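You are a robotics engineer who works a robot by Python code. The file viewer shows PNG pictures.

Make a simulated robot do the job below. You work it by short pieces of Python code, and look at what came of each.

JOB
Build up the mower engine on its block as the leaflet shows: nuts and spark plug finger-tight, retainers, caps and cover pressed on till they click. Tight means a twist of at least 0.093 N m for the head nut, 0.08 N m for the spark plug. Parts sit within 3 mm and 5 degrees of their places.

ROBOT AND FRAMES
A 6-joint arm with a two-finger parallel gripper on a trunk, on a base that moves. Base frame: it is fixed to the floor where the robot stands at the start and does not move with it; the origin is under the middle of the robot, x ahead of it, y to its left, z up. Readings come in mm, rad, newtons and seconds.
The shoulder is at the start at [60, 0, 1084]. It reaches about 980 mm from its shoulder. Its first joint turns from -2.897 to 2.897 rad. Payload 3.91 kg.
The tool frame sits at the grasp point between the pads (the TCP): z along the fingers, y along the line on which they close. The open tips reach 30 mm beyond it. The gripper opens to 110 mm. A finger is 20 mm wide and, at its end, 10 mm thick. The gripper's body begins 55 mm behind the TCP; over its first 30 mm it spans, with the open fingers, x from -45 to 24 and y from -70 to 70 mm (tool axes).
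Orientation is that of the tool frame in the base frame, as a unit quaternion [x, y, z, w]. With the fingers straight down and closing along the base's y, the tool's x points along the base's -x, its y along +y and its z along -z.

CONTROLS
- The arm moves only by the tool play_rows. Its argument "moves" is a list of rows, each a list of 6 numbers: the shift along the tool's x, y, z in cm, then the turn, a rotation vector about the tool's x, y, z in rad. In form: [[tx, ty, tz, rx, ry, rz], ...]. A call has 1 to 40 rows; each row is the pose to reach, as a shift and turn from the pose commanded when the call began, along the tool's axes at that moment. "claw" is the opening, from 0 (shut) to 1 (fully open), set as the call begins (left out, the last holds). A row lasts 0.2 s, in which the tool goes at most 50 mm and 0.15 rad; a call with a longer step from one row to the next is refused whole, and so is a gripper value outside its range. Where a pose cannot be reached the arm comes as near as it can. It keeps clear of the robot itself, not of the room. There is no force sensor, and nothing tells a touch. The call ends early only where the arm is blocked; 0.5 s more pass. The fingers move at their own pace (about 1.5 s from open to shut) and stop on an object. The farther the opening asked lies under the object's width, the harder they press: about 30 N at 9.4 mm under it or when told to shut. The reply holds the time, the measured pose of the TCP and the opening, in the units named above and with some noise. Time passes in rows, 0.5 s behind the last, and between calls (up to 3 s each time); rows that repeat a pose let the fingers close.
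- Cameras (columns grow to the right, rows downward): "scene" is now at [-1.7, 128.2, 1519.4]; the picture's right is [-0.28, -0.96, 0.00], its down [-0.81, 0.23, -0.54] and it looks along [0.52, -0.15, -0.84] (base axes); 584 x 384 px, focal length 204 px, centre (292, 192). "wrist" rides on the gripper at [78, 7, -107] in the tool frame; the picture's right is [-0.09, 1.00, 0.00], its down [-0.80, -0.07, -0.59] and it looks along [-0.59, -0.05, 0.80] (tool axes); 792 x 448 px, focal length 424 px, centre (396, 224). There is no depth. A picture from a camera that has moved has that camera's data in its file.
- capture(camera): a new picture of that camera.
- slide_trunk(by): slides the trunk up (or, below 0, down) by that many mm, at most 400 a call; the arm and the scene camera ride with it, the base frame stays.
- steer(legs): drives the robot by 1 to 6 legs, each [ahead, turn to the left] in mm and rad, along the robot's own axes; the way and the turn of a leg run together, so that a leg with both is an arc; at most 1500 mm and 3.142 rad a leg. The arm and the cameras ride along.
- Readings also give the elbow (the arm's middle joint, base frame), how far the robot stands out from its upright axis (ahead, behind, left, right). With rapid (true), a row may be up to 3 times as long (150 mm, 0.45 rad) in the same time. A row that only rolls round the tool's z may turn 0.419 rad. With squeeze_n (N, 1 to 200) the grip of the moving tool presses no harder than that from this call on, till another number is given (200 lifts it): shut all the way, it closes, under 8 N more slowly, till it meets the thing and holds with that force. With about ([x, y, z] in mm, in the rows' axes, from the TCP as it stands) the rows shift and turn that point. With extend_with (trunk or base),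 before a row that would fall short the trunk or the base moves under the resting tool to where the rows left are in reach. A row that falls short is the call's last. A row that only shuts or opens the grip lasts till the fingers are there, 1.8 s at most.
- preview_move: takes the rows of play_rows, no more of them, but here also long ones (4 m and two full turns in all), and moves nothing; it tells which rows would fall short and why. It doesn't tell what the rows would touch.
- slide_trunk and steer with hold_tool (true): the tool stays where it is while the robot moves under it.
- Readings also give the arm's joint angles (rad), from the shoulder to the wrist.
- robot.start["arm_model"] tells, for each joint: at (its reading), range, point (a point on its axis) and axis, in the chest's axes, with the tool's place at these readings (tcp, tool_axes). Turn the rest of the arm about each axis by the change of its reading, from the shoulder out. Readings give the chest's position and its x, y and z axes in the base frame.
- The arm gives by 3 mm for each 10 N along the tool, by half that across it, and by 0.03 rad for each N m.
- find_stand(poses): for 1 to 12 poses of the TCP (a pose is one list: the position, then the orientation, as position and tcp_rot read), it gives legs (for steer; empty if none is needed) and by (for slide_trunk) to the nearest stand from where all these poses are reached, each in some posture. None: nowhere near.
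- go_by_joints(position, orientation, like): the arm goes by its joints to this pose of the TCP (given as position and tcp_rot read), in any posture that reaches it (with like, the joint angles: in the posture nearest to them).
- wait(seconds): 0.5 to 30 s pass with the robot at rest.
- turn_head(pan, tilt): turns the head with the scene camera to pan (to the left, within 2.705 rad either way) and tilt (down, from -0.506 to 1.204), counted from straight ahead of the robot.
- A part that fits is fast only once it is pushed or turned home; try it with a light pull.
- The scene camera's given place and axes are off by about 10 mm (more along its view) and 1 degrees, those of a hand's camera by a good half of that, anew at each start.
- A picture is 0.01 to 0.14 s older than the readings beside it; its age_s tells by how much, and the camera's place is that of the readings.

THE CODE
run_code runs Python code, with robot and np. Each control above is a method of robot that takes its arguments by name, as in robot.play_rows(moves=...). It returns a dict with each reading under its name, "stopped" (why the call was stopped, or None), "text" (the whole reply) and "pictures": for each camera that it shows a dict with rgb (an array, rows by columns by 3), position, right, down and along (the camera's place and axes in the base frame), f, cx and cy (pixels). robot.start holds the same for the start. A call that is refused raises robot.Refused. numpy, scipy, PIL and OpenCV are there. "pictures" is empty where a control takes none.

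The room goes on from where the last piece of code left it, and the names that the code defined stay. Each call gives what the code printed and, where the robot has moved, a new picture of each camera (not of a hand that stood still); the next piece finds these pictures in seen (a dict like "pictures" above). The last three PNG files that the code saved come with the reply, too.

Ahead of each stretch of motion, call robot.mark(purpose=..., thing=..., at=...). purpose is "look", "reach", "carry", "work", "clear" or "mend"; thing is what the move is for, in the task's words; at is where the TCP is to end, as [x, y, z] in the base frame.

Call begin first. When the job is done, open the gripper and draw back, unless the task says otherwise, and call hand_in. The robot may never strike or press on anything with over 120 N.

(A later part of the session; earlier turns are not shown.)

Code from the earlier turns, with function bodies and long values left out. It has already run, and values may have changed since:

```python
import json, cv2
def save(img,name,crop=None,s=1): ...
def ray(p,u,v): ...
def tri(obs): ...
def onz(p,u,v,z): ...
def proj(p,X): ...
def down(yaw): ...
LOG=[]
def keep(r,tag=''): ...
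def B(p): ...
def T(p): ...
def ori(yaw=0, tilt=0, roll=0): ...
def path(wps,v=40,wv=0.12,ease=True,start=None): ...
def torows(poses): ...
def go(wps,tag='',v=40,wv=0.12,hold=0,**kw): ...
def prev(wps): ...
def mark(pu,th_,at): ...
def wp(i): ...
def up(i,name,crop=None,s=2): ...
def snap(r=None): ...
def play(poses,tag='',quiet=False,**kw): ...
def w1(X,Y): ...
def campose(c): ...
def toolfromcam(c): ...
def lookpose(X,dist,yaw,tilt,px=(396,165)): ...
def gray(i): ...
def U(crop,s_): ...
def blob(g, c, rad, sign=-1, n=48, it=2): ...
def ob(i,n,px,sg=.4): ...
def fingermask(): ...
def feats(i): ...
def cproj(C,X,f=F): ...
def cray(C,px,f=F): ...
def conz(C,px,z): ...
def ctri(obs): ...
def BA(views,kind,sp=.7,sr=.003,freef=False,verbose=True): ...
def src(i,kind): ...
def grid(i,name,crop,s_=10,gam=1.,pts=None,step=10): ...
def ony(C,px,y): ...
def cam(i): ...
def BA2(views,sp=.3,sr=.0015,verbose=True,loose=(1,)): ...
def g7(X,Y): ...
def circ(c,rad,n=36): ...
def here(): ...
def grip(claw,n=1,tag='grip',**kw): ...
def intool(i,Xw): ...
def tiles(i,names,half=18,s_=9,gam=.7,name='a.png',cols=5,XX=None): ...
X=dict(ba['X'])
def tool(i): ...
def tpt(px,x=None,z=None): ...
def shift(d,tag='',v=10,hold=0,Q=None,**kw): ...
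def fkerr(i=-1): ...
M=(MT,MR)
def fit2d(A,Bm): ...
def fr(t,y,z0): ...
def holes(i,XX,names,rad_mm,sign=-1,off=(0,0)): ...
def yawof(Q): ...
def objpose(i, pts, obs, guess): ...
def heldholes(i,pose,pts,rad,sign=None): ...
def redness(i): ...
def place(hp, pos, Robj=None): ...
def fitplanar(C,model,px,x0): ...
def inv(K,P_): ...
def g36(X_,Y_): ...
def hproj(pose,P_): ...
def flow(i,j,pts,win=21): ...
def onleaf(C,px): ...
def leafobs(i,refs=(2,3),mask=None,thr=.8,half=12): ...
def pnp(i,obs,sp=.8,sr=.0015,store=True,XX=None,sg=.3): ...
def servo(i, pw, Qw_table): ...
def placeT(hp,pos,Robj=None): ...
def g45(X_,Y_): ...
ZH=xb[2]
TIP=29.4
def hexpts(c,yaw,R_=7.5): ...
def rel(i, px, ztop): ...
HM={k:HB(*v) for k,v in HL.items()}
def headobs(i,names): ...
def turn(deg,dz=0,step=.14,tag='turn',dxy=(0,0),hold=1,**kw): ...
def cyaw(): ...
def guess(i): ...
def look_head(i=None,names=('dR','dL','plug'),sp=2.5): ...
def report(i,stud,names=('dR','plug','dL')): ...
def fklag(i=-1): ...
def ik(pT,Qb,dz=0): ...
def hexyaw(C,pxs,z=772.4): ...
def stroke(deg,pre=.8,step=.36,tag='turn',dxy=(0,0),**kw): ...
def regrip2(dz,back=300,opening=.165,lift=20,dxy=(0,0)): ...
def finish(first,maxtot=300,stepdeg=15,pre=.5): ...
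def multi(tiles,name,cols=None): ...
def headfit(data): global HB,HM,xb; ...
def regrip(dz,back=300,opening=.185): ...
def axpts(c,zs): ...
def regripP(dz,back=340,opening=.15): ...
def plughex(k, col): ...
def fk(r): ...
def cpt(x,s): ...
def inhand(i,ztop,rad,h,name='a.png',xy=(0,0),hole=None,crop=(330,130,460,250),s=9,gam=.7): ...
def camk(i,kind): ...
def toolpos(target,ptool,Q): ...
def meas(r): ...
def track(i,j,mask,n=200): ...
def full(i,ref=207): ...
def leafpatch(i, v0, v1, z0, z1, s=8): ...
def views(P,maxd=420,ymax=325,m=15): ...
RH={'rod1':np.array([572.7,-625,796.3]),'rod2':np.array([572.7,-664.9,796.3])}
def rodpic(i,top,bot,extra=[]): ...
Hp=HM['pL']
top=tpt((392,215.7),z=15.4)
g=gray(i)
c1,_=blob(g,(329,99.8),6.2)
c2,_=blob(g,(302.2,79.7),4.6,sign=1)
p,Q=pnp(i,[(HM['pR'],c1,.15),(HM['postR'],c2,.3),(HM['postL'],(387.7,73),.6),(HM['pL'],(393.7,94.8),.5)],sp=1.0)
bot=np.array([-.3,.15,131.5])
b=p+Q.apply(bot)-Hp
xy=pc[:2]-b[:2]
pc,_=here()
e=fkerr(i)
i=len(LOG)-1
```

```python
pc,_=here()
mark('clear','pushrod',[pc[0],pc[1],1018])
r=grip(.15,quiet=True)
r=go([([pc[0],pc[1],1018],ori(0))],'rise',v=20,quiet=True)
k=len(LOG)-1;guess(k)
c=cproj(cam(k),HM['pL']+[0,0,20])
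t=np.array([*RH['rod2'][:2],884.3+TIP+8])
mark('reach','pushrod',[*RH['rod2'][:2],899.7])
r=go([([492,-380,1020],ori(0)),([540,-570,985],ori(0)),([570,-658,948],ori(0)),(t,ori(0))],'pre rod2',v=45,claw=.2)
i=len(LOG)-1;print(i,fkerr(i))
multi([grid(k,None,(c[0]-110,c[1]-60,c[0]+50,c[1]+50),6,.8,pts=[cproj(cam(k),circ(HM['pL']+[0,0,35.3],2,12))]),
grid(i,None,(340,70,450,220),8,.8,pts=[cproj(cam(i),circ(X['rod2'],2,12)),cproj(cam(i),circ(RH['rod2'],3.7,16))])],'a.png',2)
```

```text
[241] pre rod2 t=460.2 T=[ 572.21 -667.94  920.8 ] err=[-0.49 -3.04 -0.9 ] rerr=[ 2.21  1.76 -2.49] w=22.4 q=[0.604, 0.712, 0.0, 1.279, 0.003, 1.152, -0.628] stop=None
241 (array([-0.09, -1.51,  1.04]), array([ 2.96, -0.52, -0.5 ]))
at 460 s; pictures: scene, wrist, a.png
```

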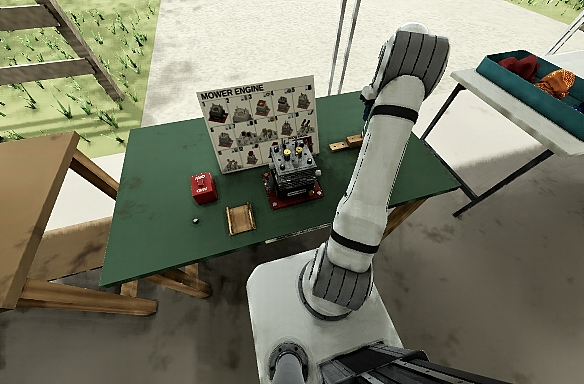

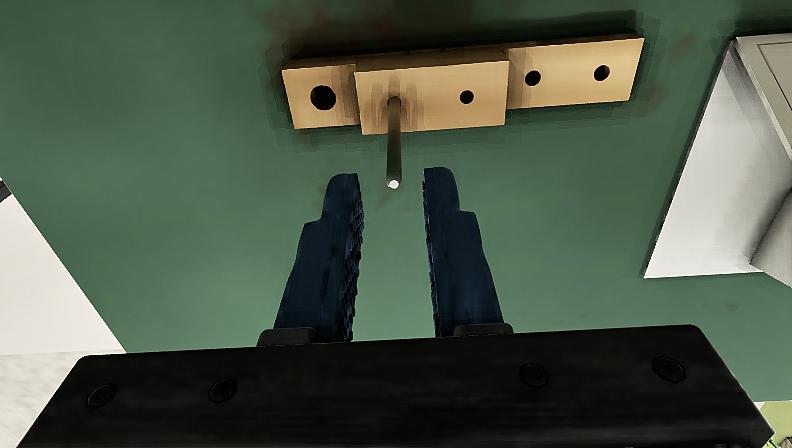

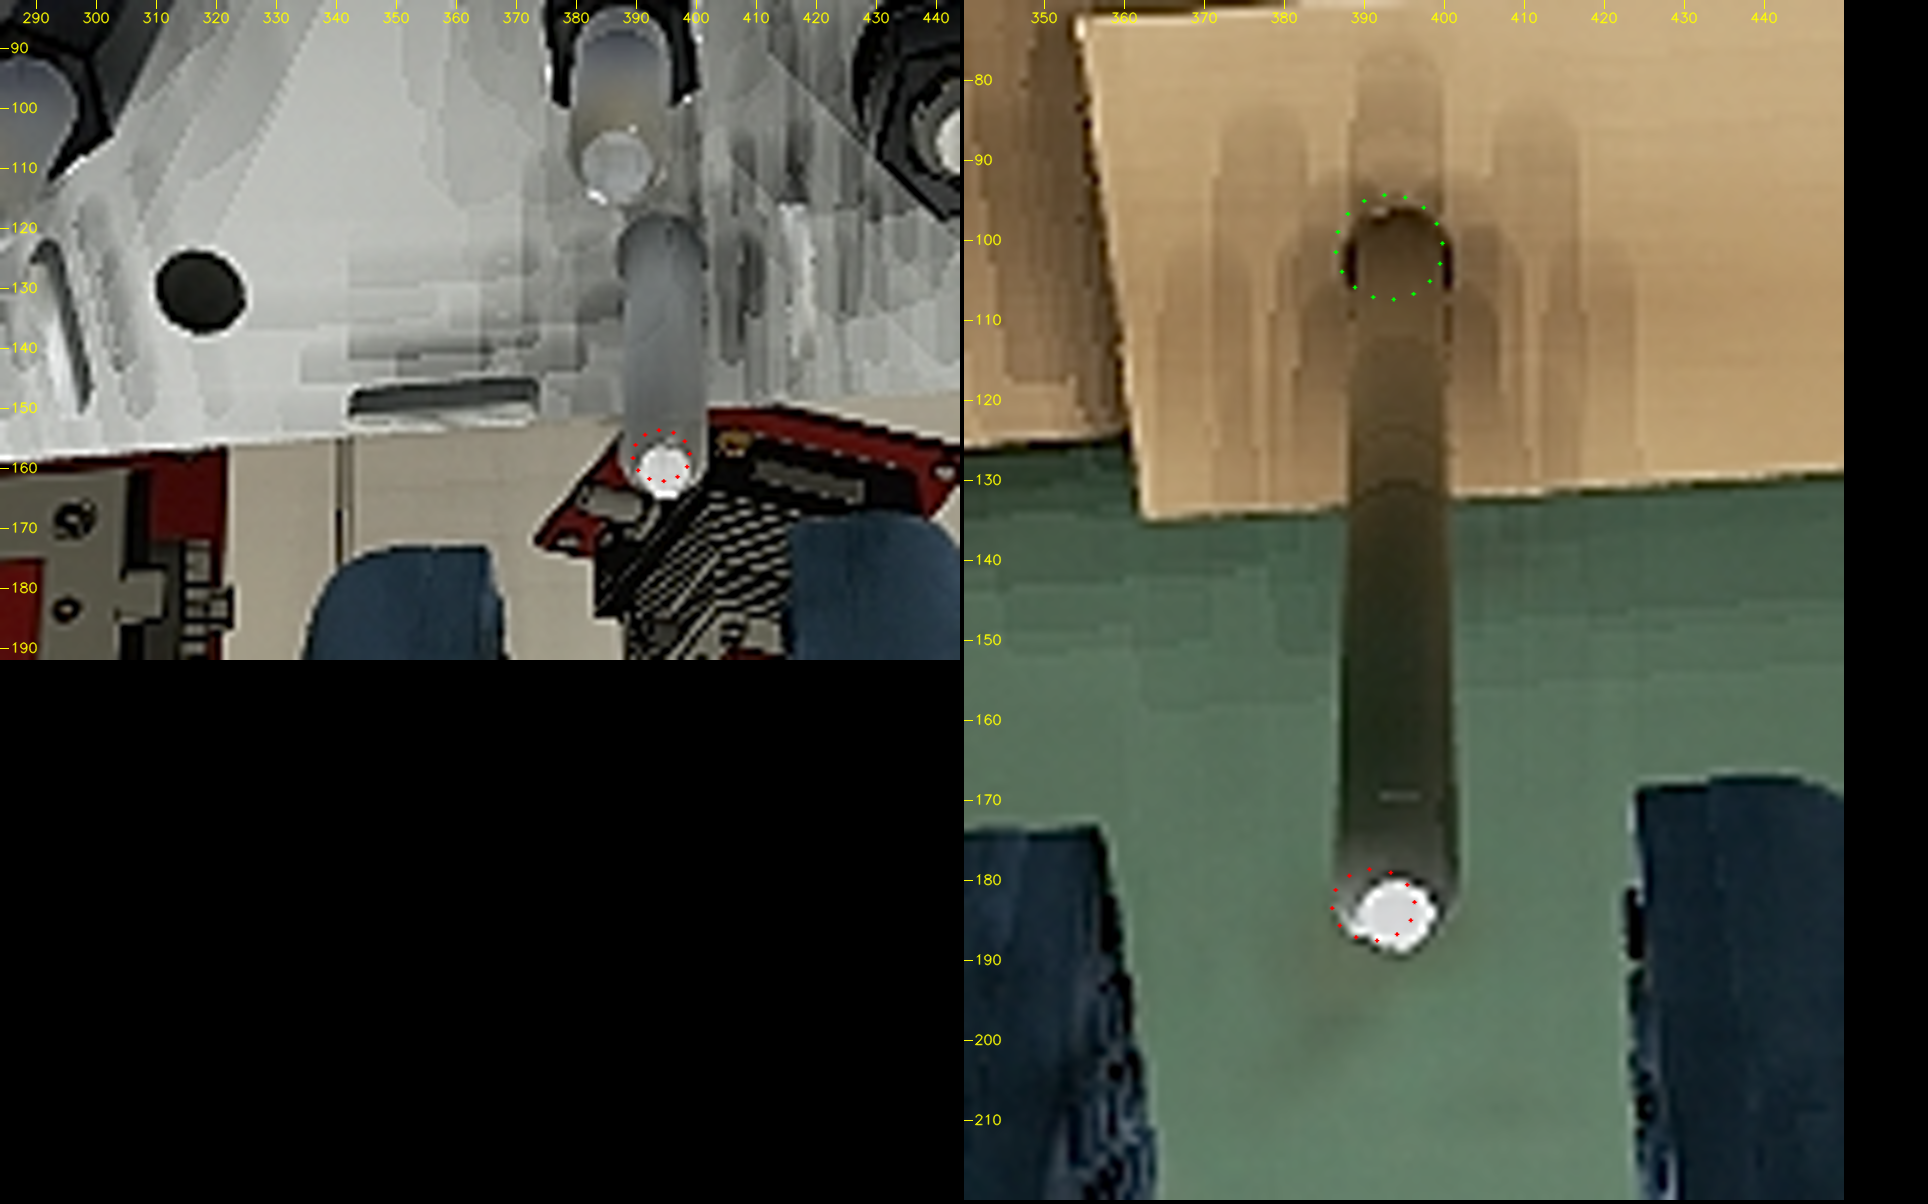

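```python
a=rel(241,(394,184.3),884.3);h=rel(241,(394.2,102.5),796.3);print(a,h)
xy=(h[:2]+a[:2])/2
r=go([([*xy,899.7],ori(0))],'down rod2',v=12,quiet=True)
r=grip(0,squeeze_n=200)
k=len(LOG)-1;print(fkerr(k))
assert 2<r['width']<7
Hp=HM['pR']
mark('carry','pushrod',[*Hp[:2],ZH+35.3+15.4])
t=np.array([Hp[0]+.3,Hp[1]-.4,ZH+131.5+6])
r=go([([*xy,945],ori(0))],'lift rod2',v=16,quiet=True)
r=go([([*(xy+[-2,8]),995],ori(0)),([545,-560,1055],ori(0)),([505,-420,1083],ori(0)),([488,-335,1083],ori(0)),(t+[0,0,10],ori(0)),(t,ori(0))],'rod2 above',v=42)
i=len(LOG)-1;print(fkerr(i));guess(i)
grid(i,'a.png',(330,30,510,235),7,.7,pts=[cproj(M,circ(top,2,12)),np.r_[cproj(cam(i),circ(HM['pL'],3.7,16)),cproj(cam(i),circ(HM['pR'],3.7,16))],cproj(cam(i),np.array([HM['postL'],HM['postR']]))]);
```

```text
[ 573.6  -664.26  884.3 ] [ 573.61 -664.39  796.3 ]
[243] grip t=461.7 T=[ 575.47 -666.74  899.5 ] err=[ 1.86 -2.42 -0.2 ] rerr=[ 2.21  1.76 -2.49] w=5.1 q=[0.602, 0.737, 0.0, 1.299, 0.002, 1.11, -0.625] stop=None
(array([ 0.17, -1.58, -0.13]), array([ 3.96,  2.57, -1.17]))
[245] rod2 above t=465.8 T=[ 487.14 -323.37 1063.1 ] err=[ 1.97 -2.16 -1.4 ] rerr=[ 0.   0.  -0.5] w=5.0 q=[0.051, 0.093, 0.0, 1.826, 0.0, 1.225, -0.073] stop=None
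(array([ 0.36, -0.58,  0.43]), array([ 0.12,  2.62, -1.29]))
at 466 s; pictures: scene, wrist, a.png
```

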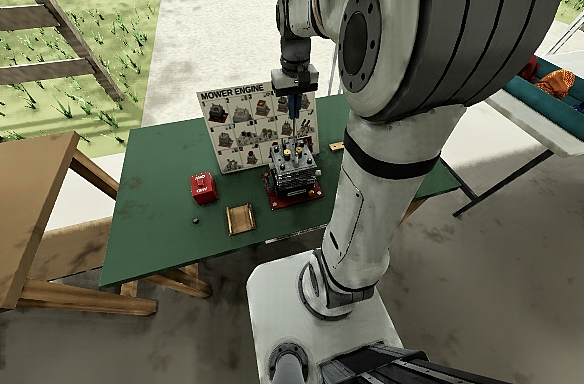

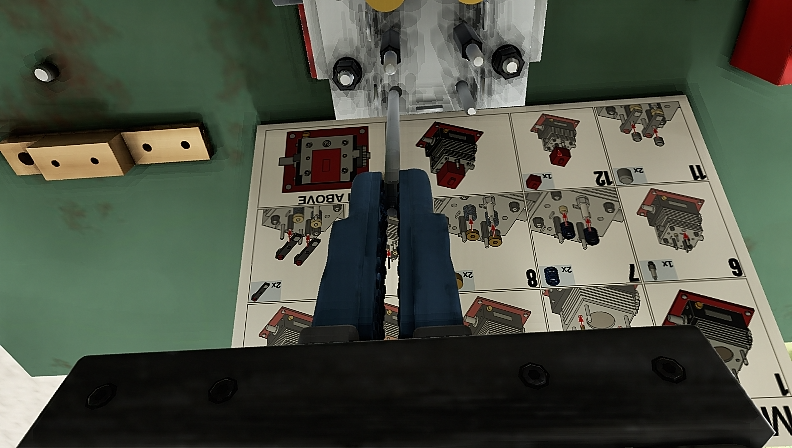

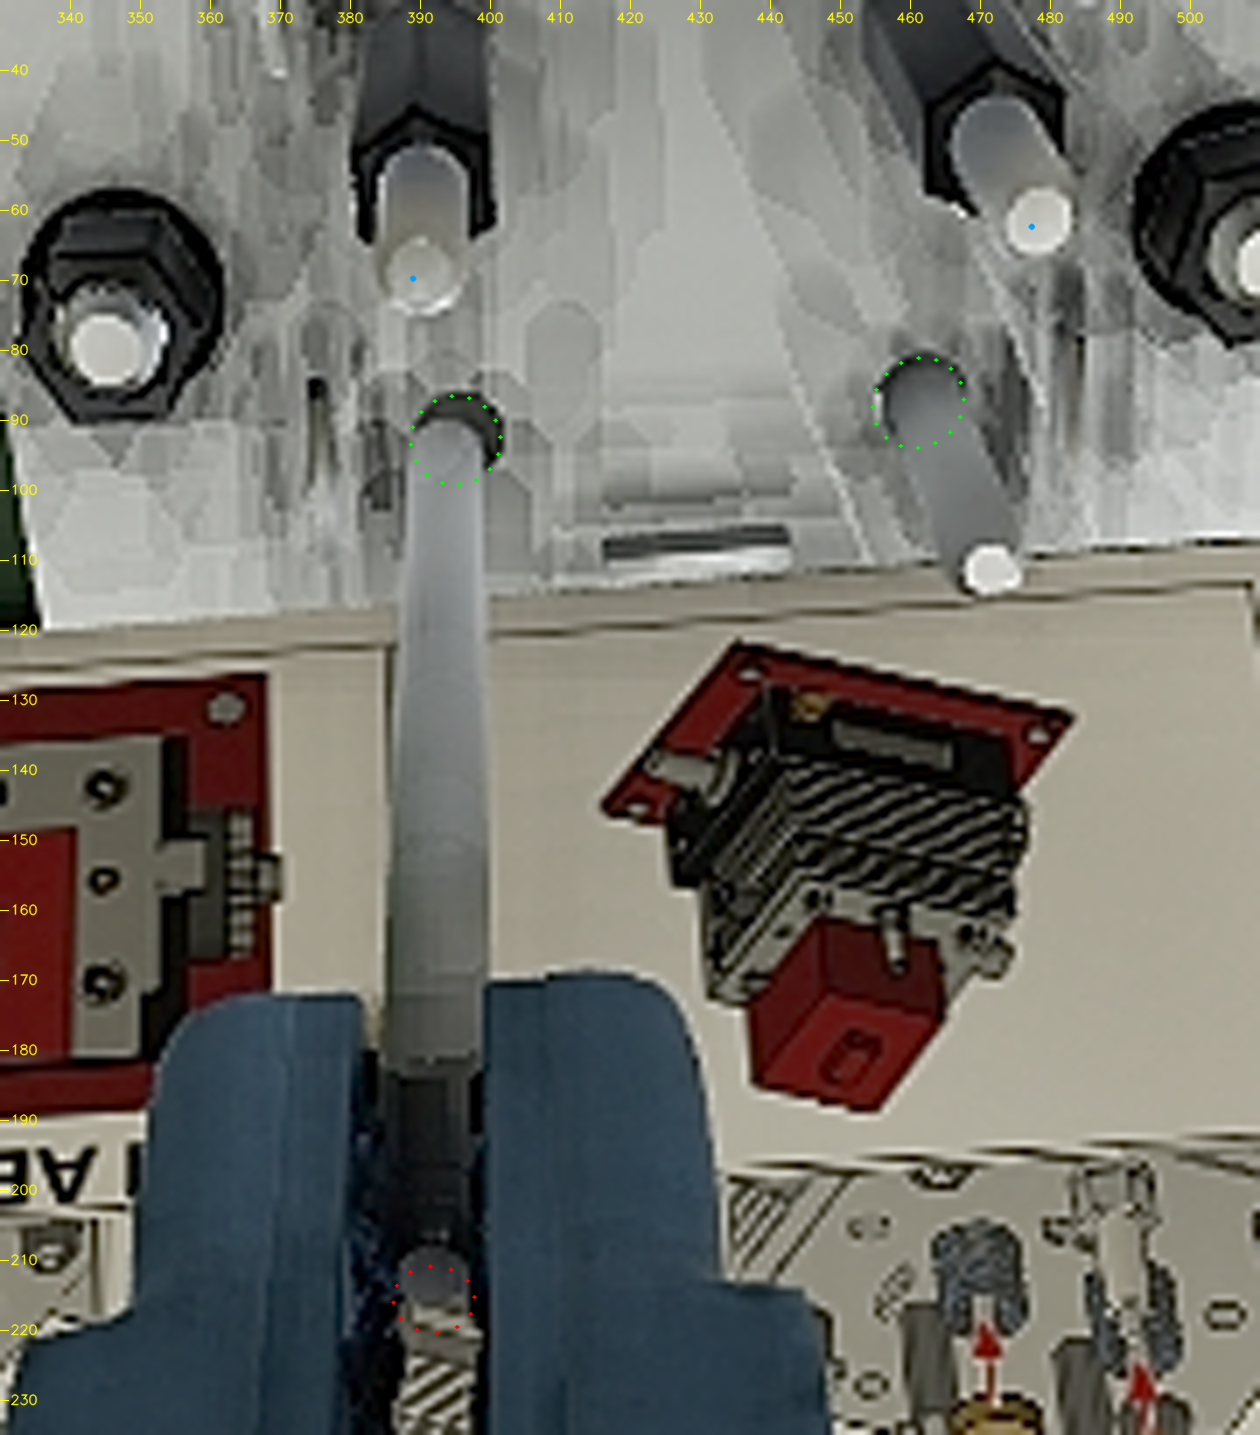

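```python
i=245;g=gray(i)
c2,_=blob(g,(478.5,61.5),4.6,sign=1)
p,Q=pnp(i,[(HM['pR'],(395.3,92.3),.3),(HM['postL'],c2,.3),(HM['postR'],(390.3,68.7),.4),(HM['pL'],(461.6,87),.5)],sp=1.0)
top=tpt((392,212.4),z=15.6);bot=tpt((393.5,89.3),z=130.7)-[3,0,0]+[0,0,1];print(top,bot)
b=p+Q.apply(bot)-Hp;print(b,Q.apply(bot-top))
pc,_=here();xy=pc[:2]-b[:2]+[.1,-.2]
r=go([([*xy,pc[2]-2],ori(0)),([*xy,pc[2]-b[2]-12],ori(0))],'rod2 in',v=4)
i=len(LOG)-1;e=fkerr(i);print(e)
assert e[0][2]<1.6
xy2=xy+(Q.apply(bot-top))[:2]*.6
r=go([([*xy,ZH+131.5-42],ori(0))],'rod2 deeper',v=7,squeeze_n=6)
i=len(LOG)-1;e=fkerr(i);print(e)
guess(i)
grid(i,'a.png',(330,50,510,255),7,.7,pts=[cproj(M,circ(top,2,12)),np.r_[cproj(cam(i),circ(HM['pL'],3.7,16)),cproj(cam(i),circ(HM['pR'],3.7,16))],cproj(cam(i),np.array([HM['postL'],HM['postR']]))]);
```

```text
pnp[245] p=[ 485.75 -321.93 1064.69] d=[ 0.58 -0.73  0.19  0.69 -0.27  0.8 ] n=4 med=0.16 res=[ 0.3  0.  -0.1 -0.1 -0.4  0.2  0.3  0. ]
[ 1.01  0.14 15.6 ] [  1.75   0.2  131.7 ]
[-1.18 -0.82  5.99] [  -1.02    0.16 -116.1 ]
[246] rod2 in t=467.4 T=[ 487.21 -321.74 1045.1 ] err=[ 0.76 -1.16 -1.41] rerr=[ 0.   0.  -0.5] w=5.0 q=[0.049, 0.108, 0.0, 1.859, 0.0, 1.175, -0.072] stop=None
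(array([ 0.67, -0.45,  0.16]), array([ 0.  ,  0.42, -0.28]))
[247] rod2 deeper t=469.1 T=[ 488.26 -322.09 1015.7 ] err=[ 1.8 -1.5 -0.8] rerr=[ 0.   0.  -0.5] w=5.2 q=[0.049, 0.131, 0.0, 1.915, 0.0, 1.098, -0.072] stop=None
(array([-0.34, -0.37,  0.5 ]), array([ 0.13,  2.31, -0.27]))
at 469 s; pictures: scene, wrist, a.png
```

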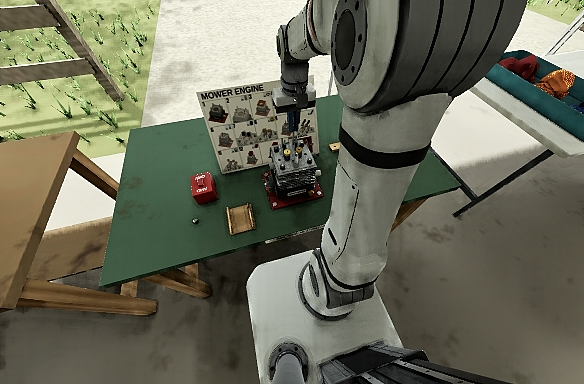

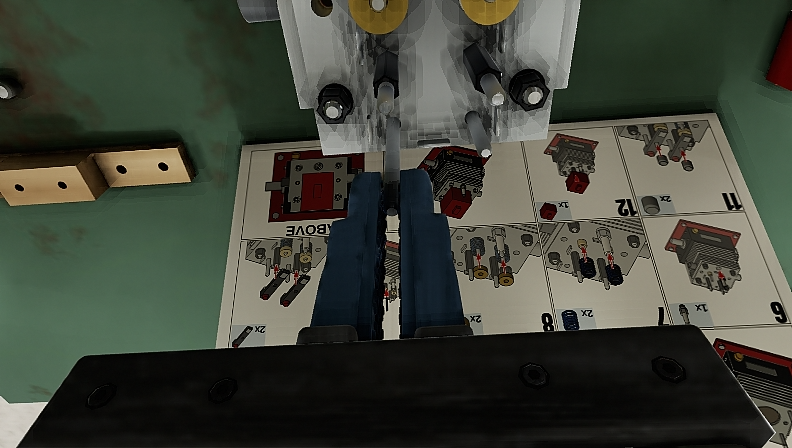

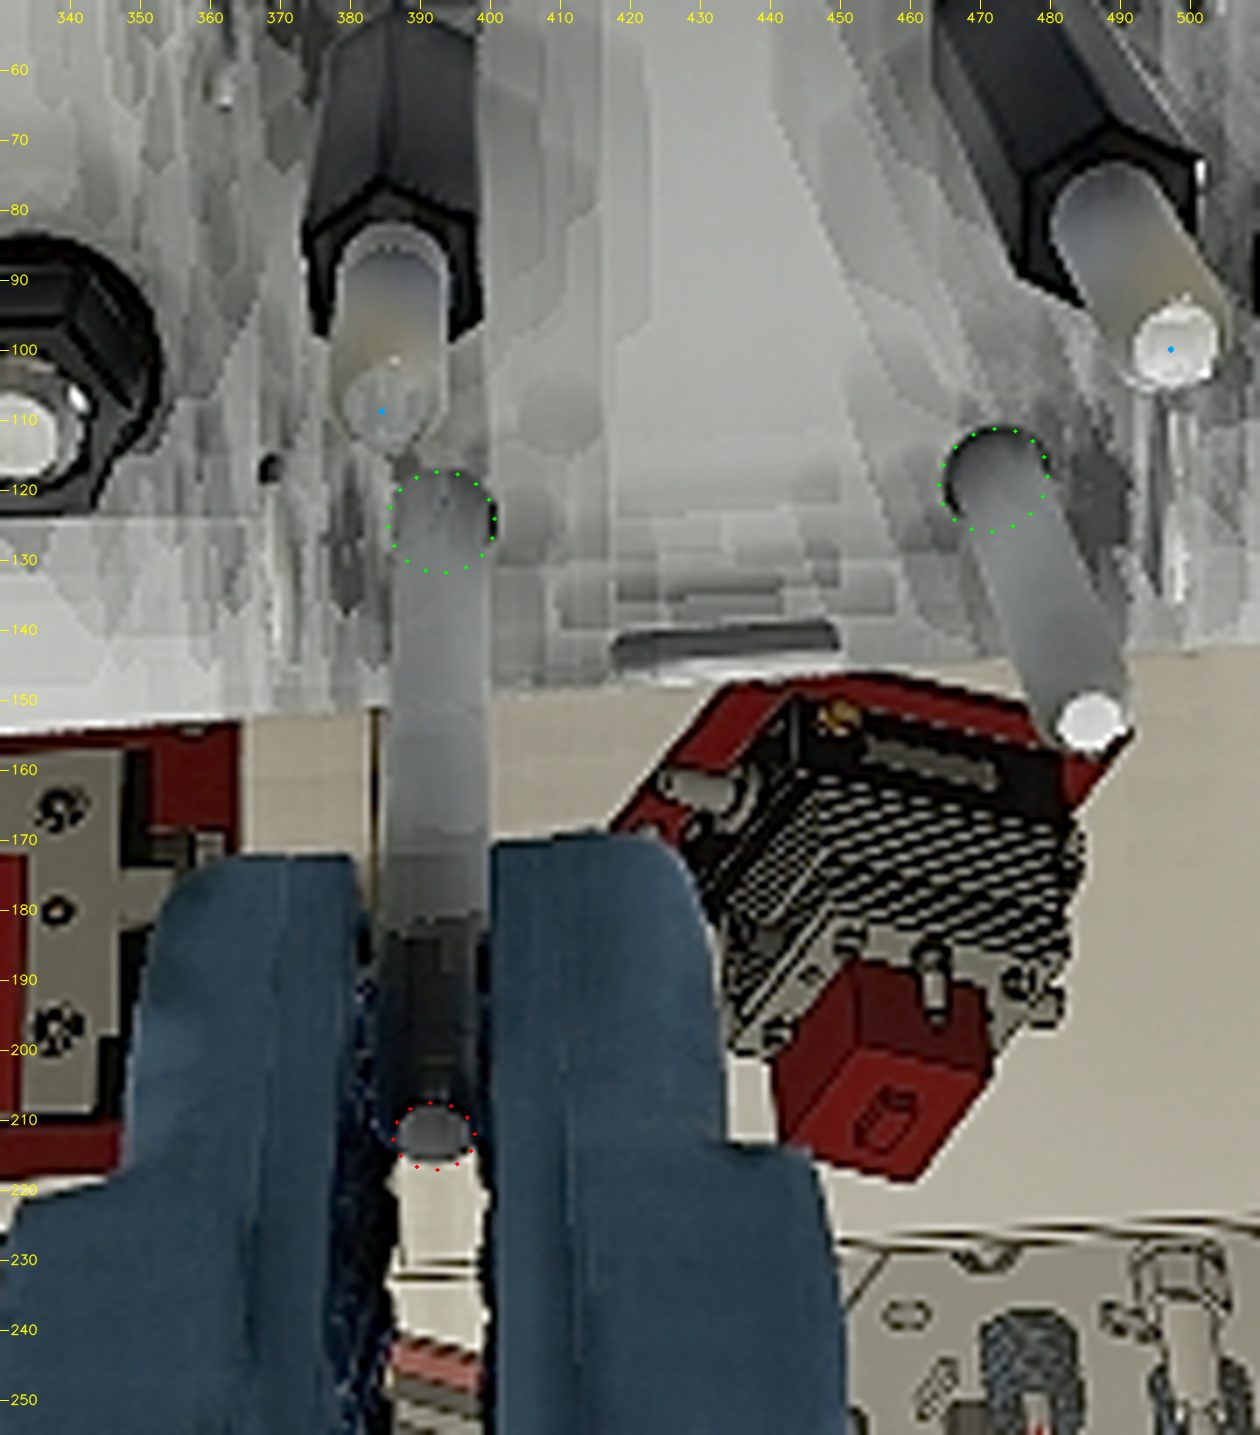

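```python
r=go([([*xy2,ZH+15.6+39],ori(0)),([*xy2,ZH+15.6+33.5],ori(0))],'rod2 home',v=9)
i=len(LOG)-1;print(fkerr(i))
print(views(np.array([360,-645,785.]),600))
ts=[]
for d,k,px,az in views(np.array([360,-645,785.]),600)[:12]:
    w=int(60*424/d*1.3);t=grid(k,None,(px[0]-w,px[1]-w*.8,px[0]+w,px[1]+w*.8),240/w,.7,step=20);cv2.putText(t,f'{k}',(60,t.shape[0]-8),0,.7,(255,0,255),2);ts.append(t)
multi(ts,'a.png',4)
```

```text
[248] rod2 home t=470.7 T=[ 487.46 -320.67  978.4 ] err=[ 1.61 -0.18  2.3 ] rerr=[-0.23 -1.99 -0.5 ] w=5.2 q=[0.047, 0.171, 0.0, 1.977, 0.0, 0.995, -0.07] stop=None
(array([0.51, 0.39, 2.55]), array([ 0.03,  1.12, -0.26]))
[(147, 127, [659, 147], 75), (147, 128, [659, 147], 75), (176, 126, [605, 106], 74), (360, 75, [283, 215], -49), (495, 172, [118, 303], -86), (495, 177, [661, 306], -105), (501, 74, [448, 325], -99), (531, 4, [101, 274], -90), (543, 1, [456, 154], 11)]
at 471 s; pictures: scene, wrist, a.png
```

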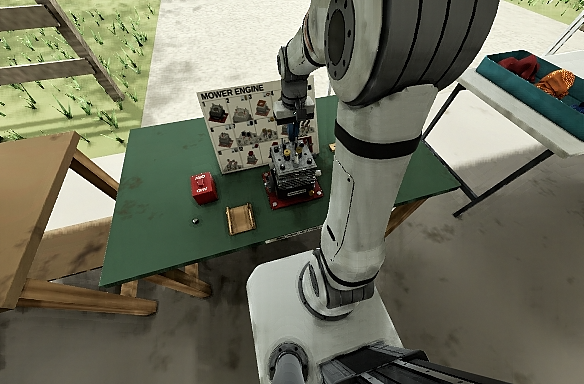

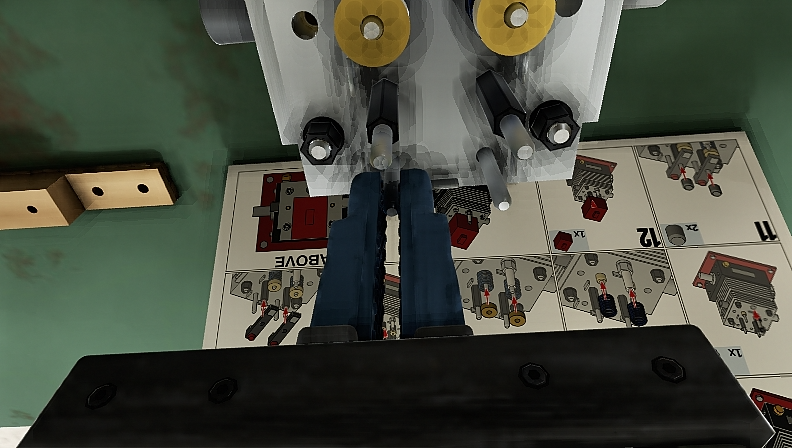

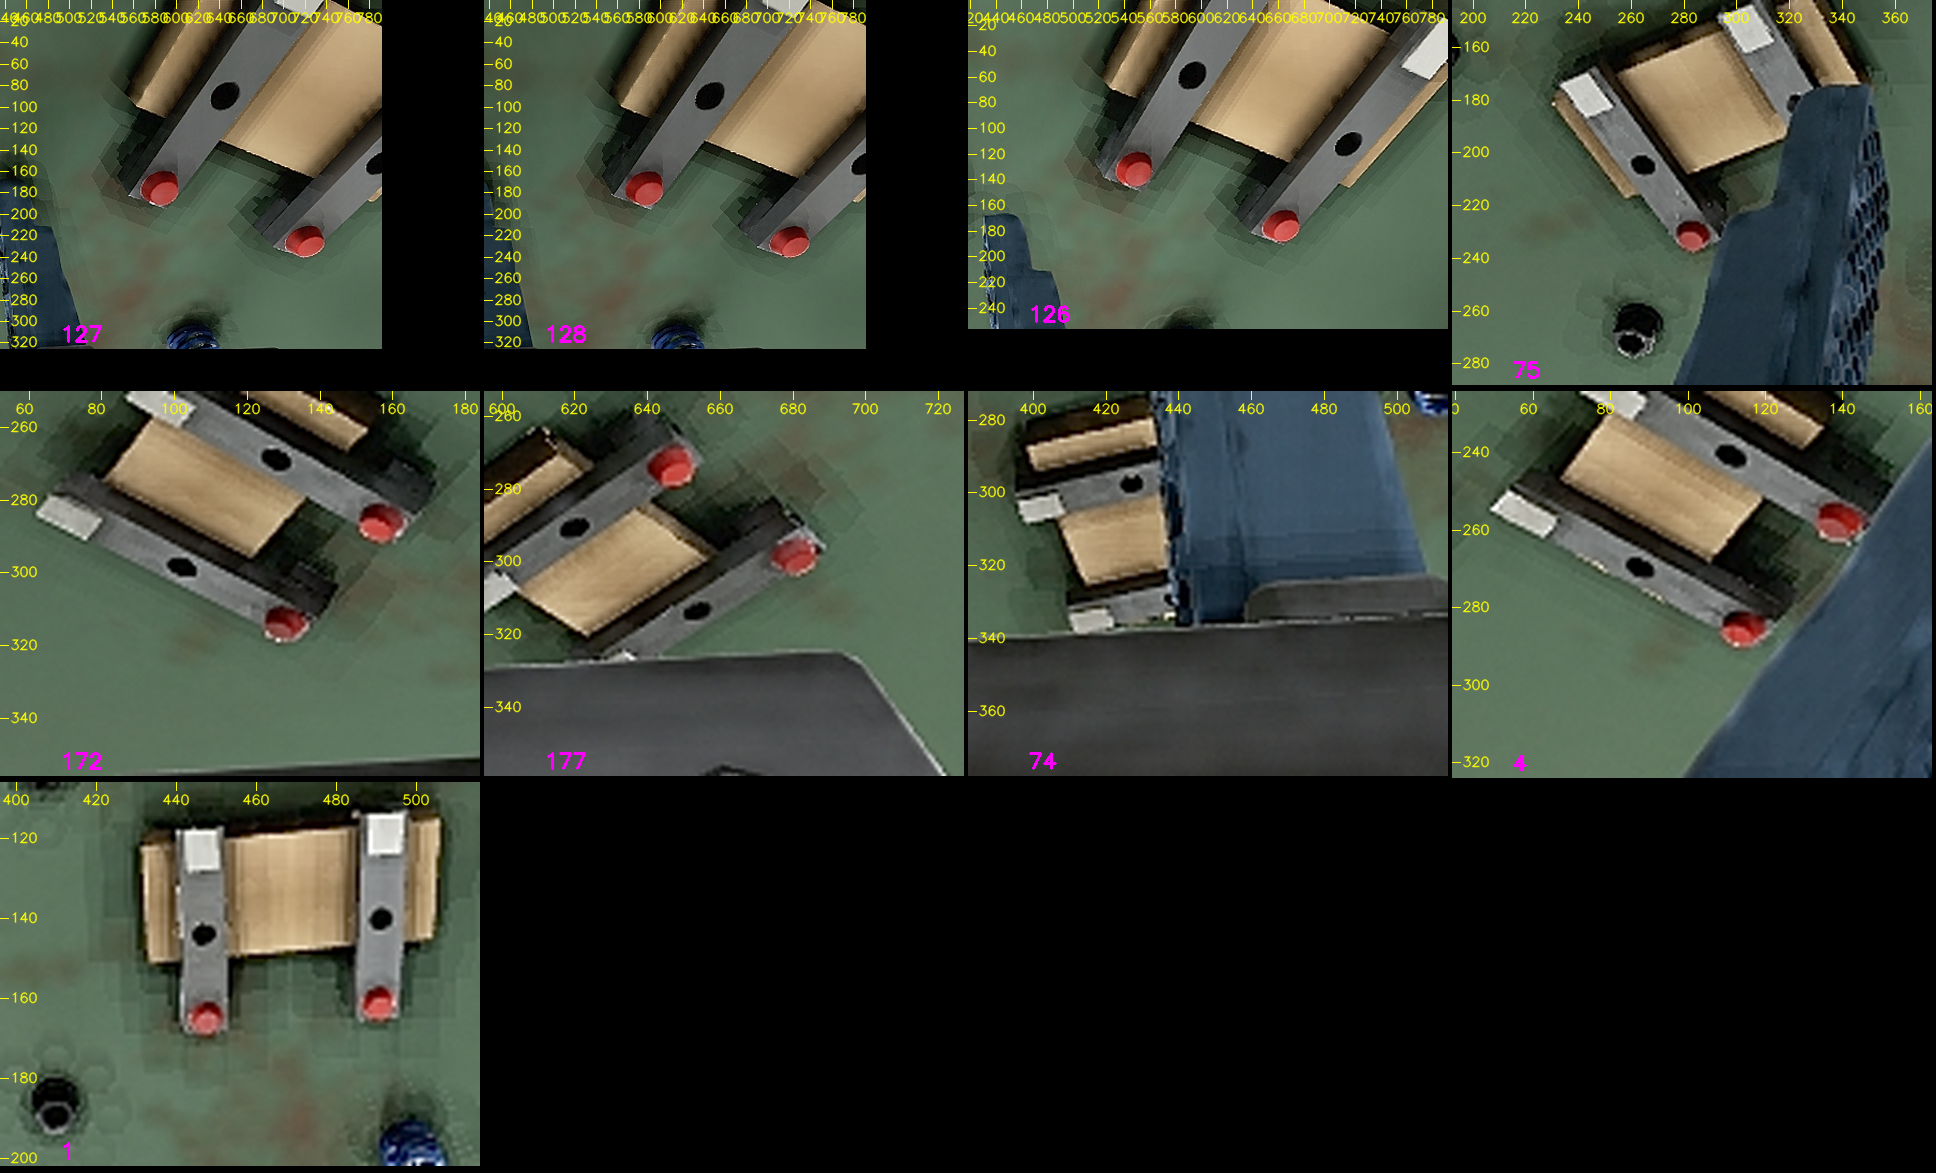

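```python
oA=[(126,(593,58)),(127,(644,90)),(172,(128,268.7)),(177,(620,291)),(4,(111,241)),(74,(427,297.5))]
oB=[(126,(714,112)),(75,(264,204.6)),(172,(102,298.3)),(177,(653.5,313.8)),(4,(87.5,269.5))]
def tri2(o):
    oo=[]
    for k,px in o:
        d=np.linalg.norm(cam(k)[0]-[360,-645,785]);c,sz=blob(gray(k),px,3.4*424/d*(1.2 if d<200 else 1));oo.append((cam(k),c))
    return ctri(oo)
A_,e=tri2(oA);print(A_,e);B_,e=tri2(oB);print(B_,e)
for k,px in [(126,(547,132)),(126,(662,176)),(127,(586,178))]: print([conz(cam(k),px,A_[2]+z).round(1).tolist() for z in (2,3,4)])
multi([grid(126,None,(500,0,792,210),3.4,.55,step=20),grid(127,None,(540,0,792,260),3.4,.55,step=20),grid(172,None,(55,235,180,325),8,.55),grid(177,None,(585,245,700,330),8,.55)],'a.png',2)
P11=onleaf(cam(2),np.array([[325,160.]]))[0]
ts=[]
for k in (148,149,2):
    t=leafpatch(k,P11[1]+35,P11[1]-45,P11[2]+40,P11[2]-25);ts.append((255*(t/255.)**.6).astype(np.uint8))
P12=onleaf(cam(3),np.array([[470,15.]]))[0]
for k in (248,238,227):
    t=leafpatch(k,P12[1]+40,P12[1]-40,P12[2]+35,P12[2]-30);ts.append((255*(t/255.)**.6).astype(np.uint8))
multi(ts,'b.png',3)
```

```text
[ 346.11 -636.55  749.46] [[16.4, -8.2], [9.9, -15.3], [-1.7, -2.8], [7.4, -5.4], [-0.7, -0.1], [4.8, 1.9]]
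[ 346.39 -631.8   800.87] [[-28.4, -13.6], [18.9, 3.0], [-1.9, 3.0], [-5.5, 7.7], [-3.5, 1.5]]
[[385.7, -642.3, 751.5], [385.4, -642.8, 752.5], [385.2, -643.3, 753.5]]
[[386.2, -576.7, 751.5], [385.9, -577.5, 752.5], [385.6, -578.4, 753.5]]
[[388.3, -635.9, 751.5], [388.0, -636.5, 752.5], [387.6, -637.2, 753.5]]
at 471 s; pictures: a.png, b.png
```

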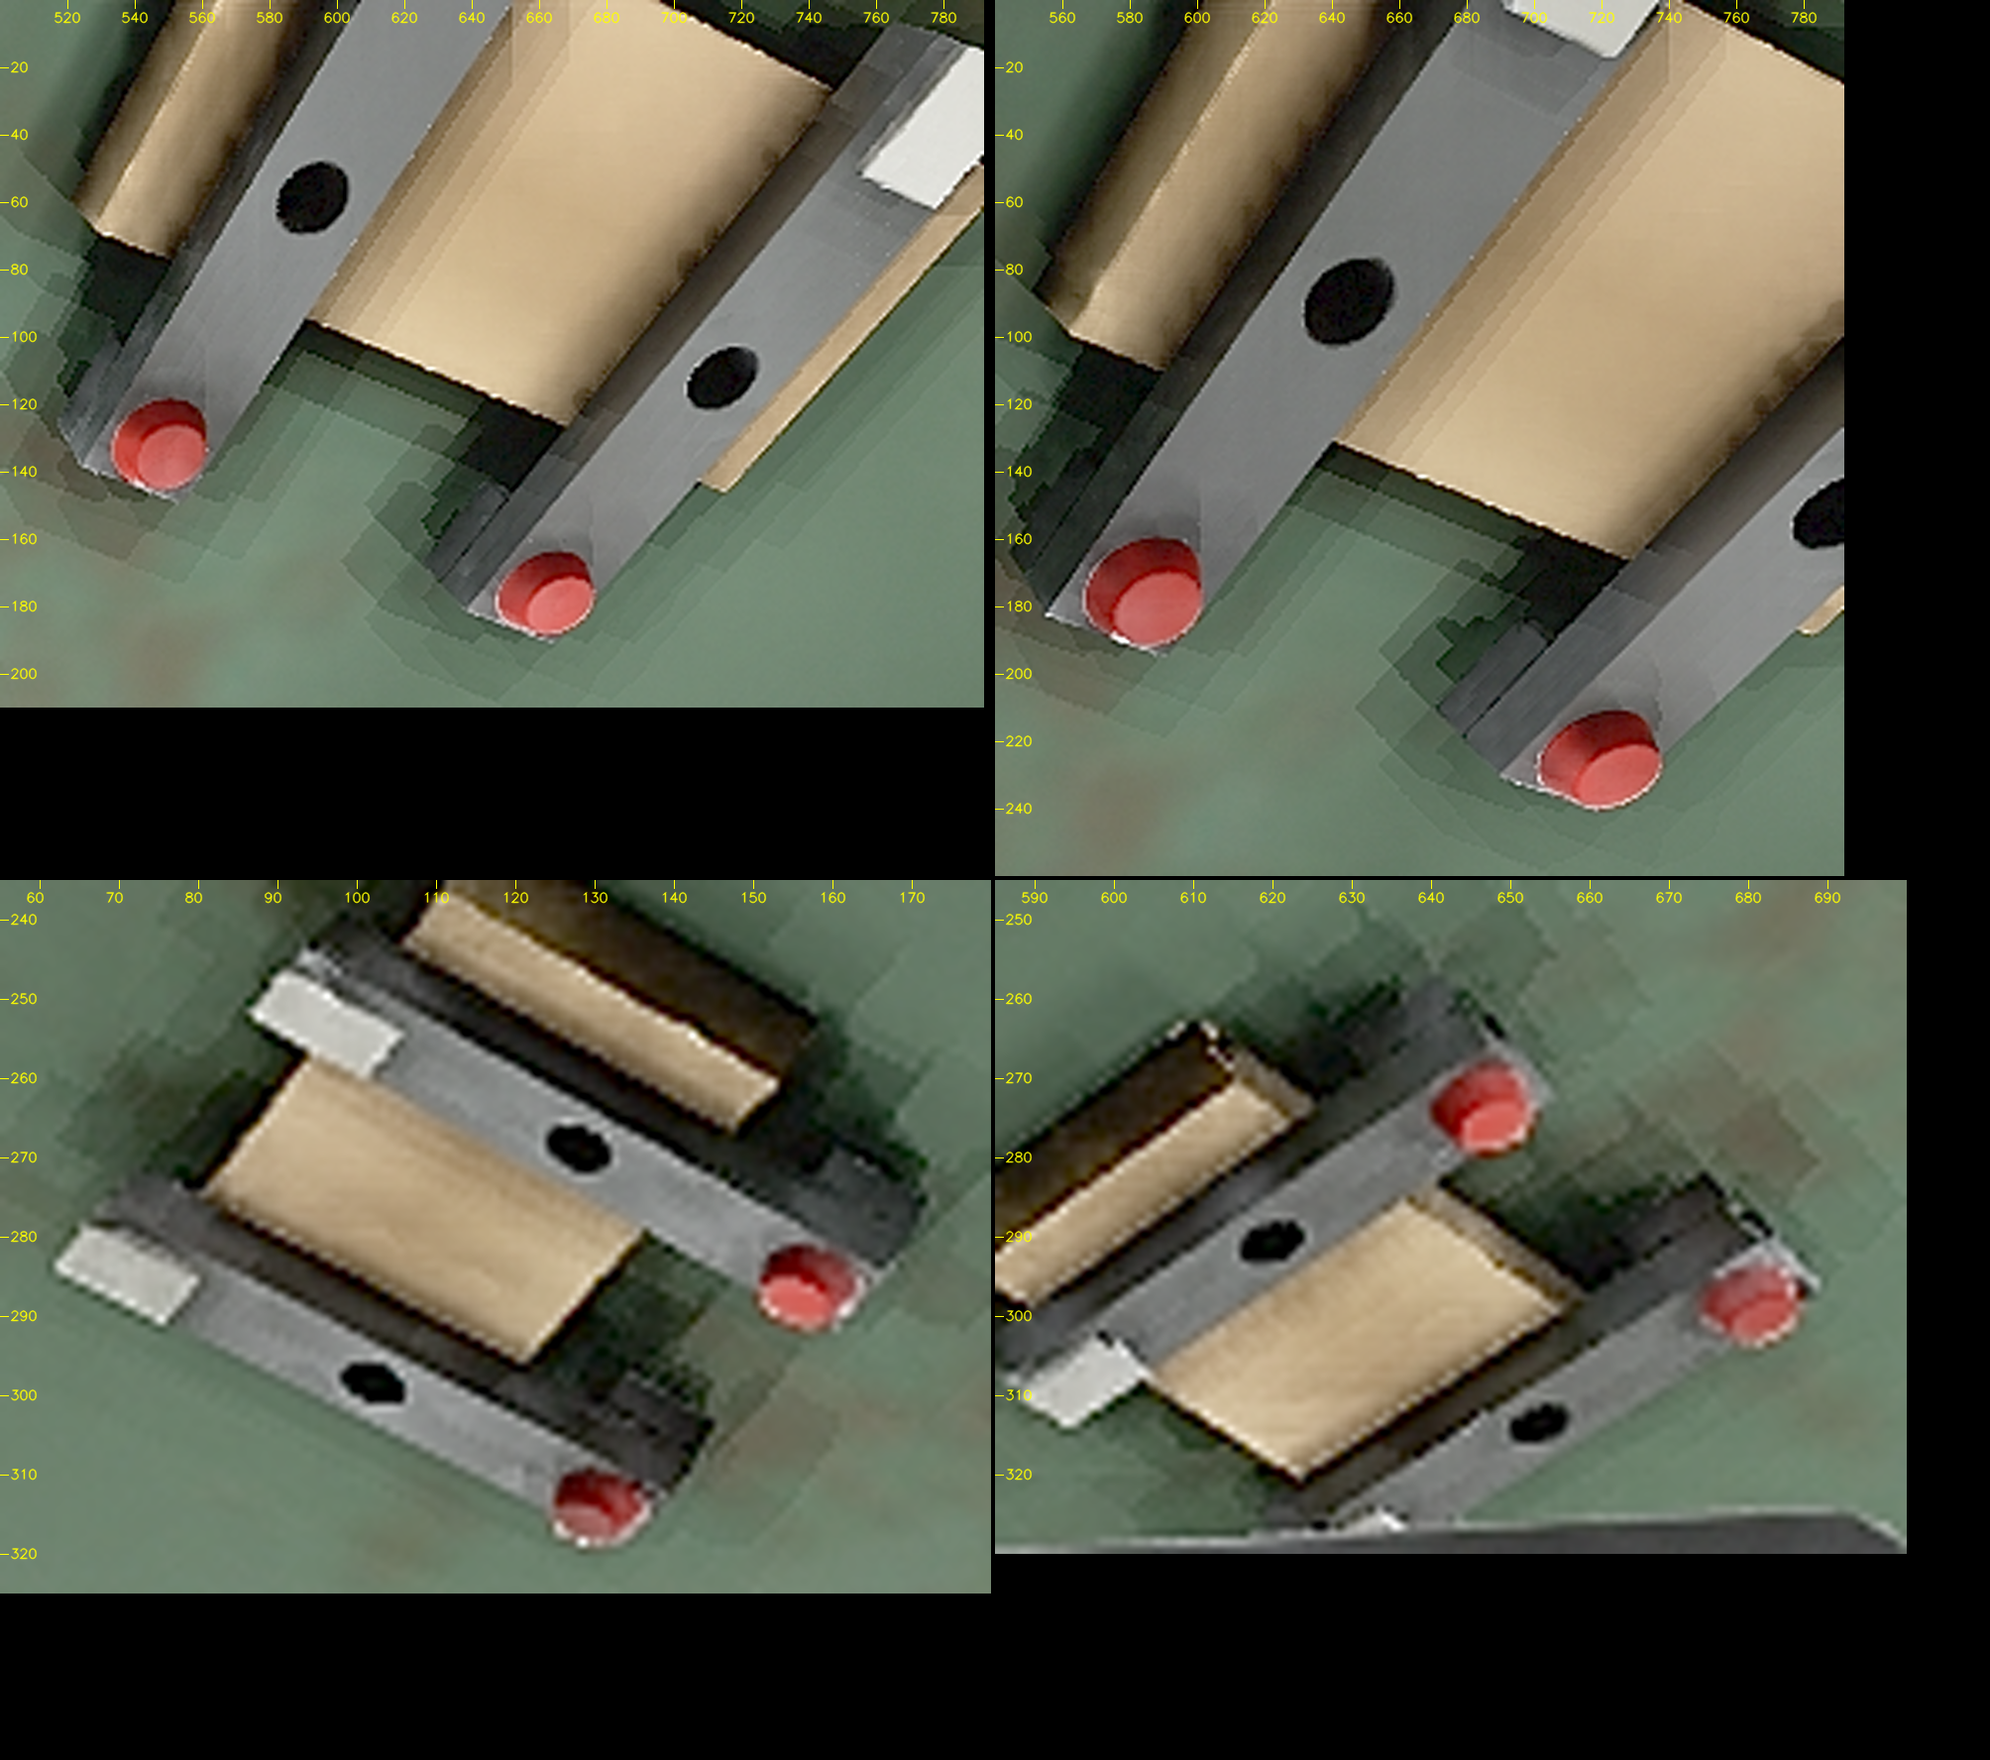

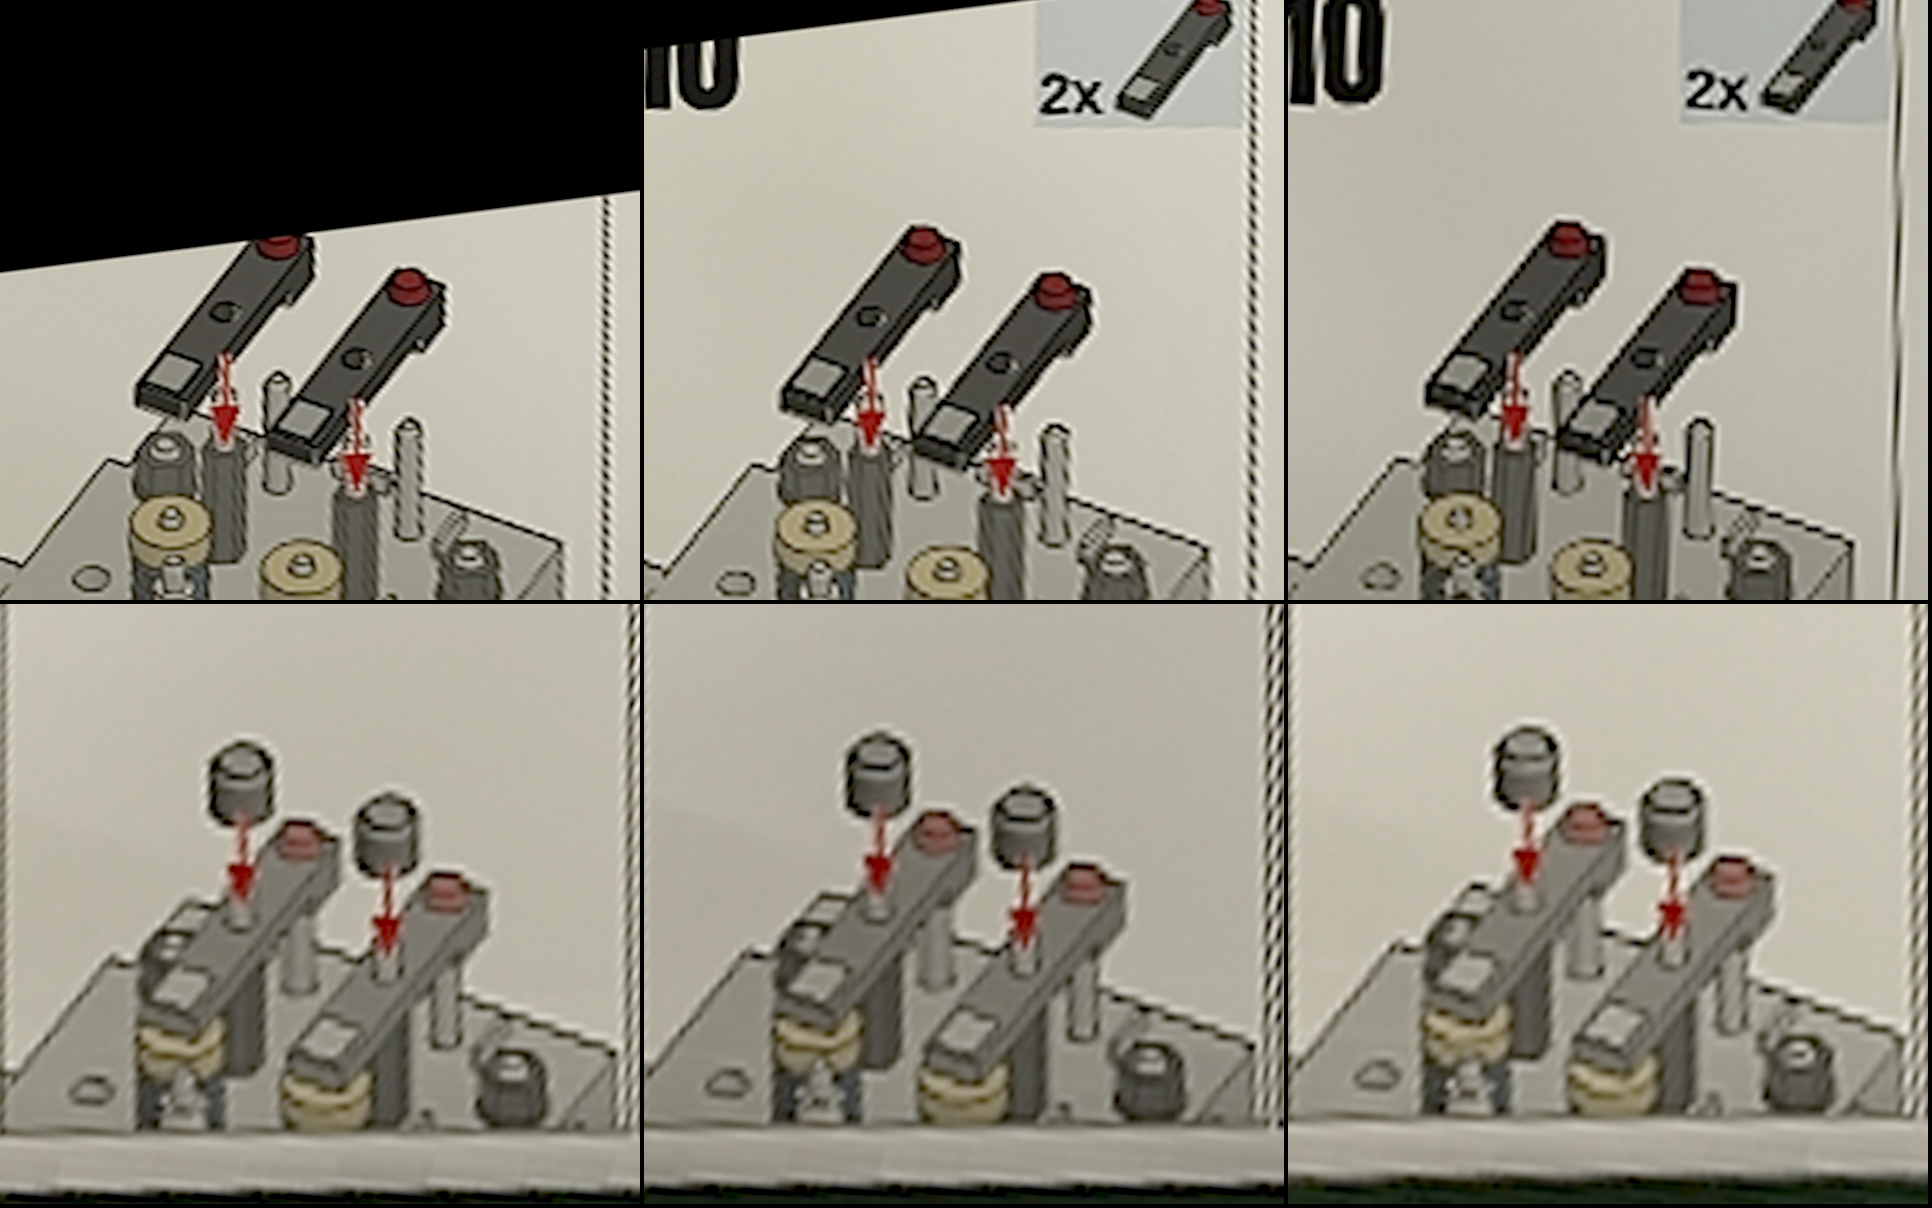

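```python
oB=[(126,(593,58)),(127,(644,90)),(75,(264,204.6)),(172,(102,298.3)),(177,(653.5,313.8)),(4,(87.5,269.5))]
oA=[(126,(714,112)),(172,(128,268.7)),(177,(620,291)),(4,(111,241)),(74,(427,297.5))]
A_,e=tri2(oA);print(A_,e);B_,e=tri2(oB);print(B_,e)
zt=(A_[2]+B_[2])/2
for k,px in [(126,(593,58)),(126,(714,112)),(126,(547.5,131.5)),(126,(662,176)),(126,(524,139)),(126,(553,149)),(126,(639,181)),(126,(663,190)),(126,(599,0)),(126,(652,0))]: print(px,conz(cam(k),px,zt).round(1))
a=conz(cam(126),(639,181),zt)
for z in (0,-4,-6,-8,-10,-12,-14): print(z,cproj(cam(126),a+[0,0,z]))
print('rack top',ctri([(cam(126),(715,146)),(cam(172),(153.5,260.7)),(cam(177),(615.5,269.5))]))
for k,px in [(172,(62,284)),(172,(87,251.5)),(172,(66,278.5)),(172,(90.5,246.5))]: print(px,conz(cam(k),px,zt+2).round(1))
```

```text
[ 348.05 -601.4   779.53] [[1.8, -2.1], [0.8, -0.1], [0.1, 0.2], [0.1, 0.3], [0.2, 0.1]]
[ 347.7  -656.33  779.65] [[1.1, -1.8], [1.6, -1.9], [0.0, -0.4], [1.0, 0.1], [0.3, 0.1], [0.3, 0.6]]
(593, 58) [ 348.1 -656.4  779.6]
(714, 112) [ 348.9 -601.8  779.6]
(547.5, 131.5) [ 377.4 -656.5  779.6]
(662, 176) [ 378.1 -601.   779.6]
(524, 139) [ 383.4 -663.4  779.6]
(553, 149) [ 383.1 -650.3  779.6]
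(639, 181) [ 383.4 -608.4  779.6]
(663, 190) [ 383.5 -595.9  779.6]
(599, 0) [ 332.1 -665.6  779.6]
(652, 0) [ 326.1 -649.4  779.6]
0 [639. 181.]
-4 [634.7  176.24]
-6 [632.6  173.93]
-8 [630.54 171.65]
-10 [628.52 169.42]
-12 [626.53 167.22]
-14 [624.58 165.06]
rack top (array([ 360.51, -583.81,  772.11]), [[0.9, -1.1], [0.9, -0.1], [0.4, 0.5]])
(62, 284) [ 312.2 -661.5  781.6]
(87, 251.5) [ 312.6 -605.   781.6]
(66, 278.5) [ 312.1 -651.6  781.6]
(90.5, 246.5) [ 312.5 -597.1  781.6]
at 471 s; pictures: none, as the robot has not moved
```

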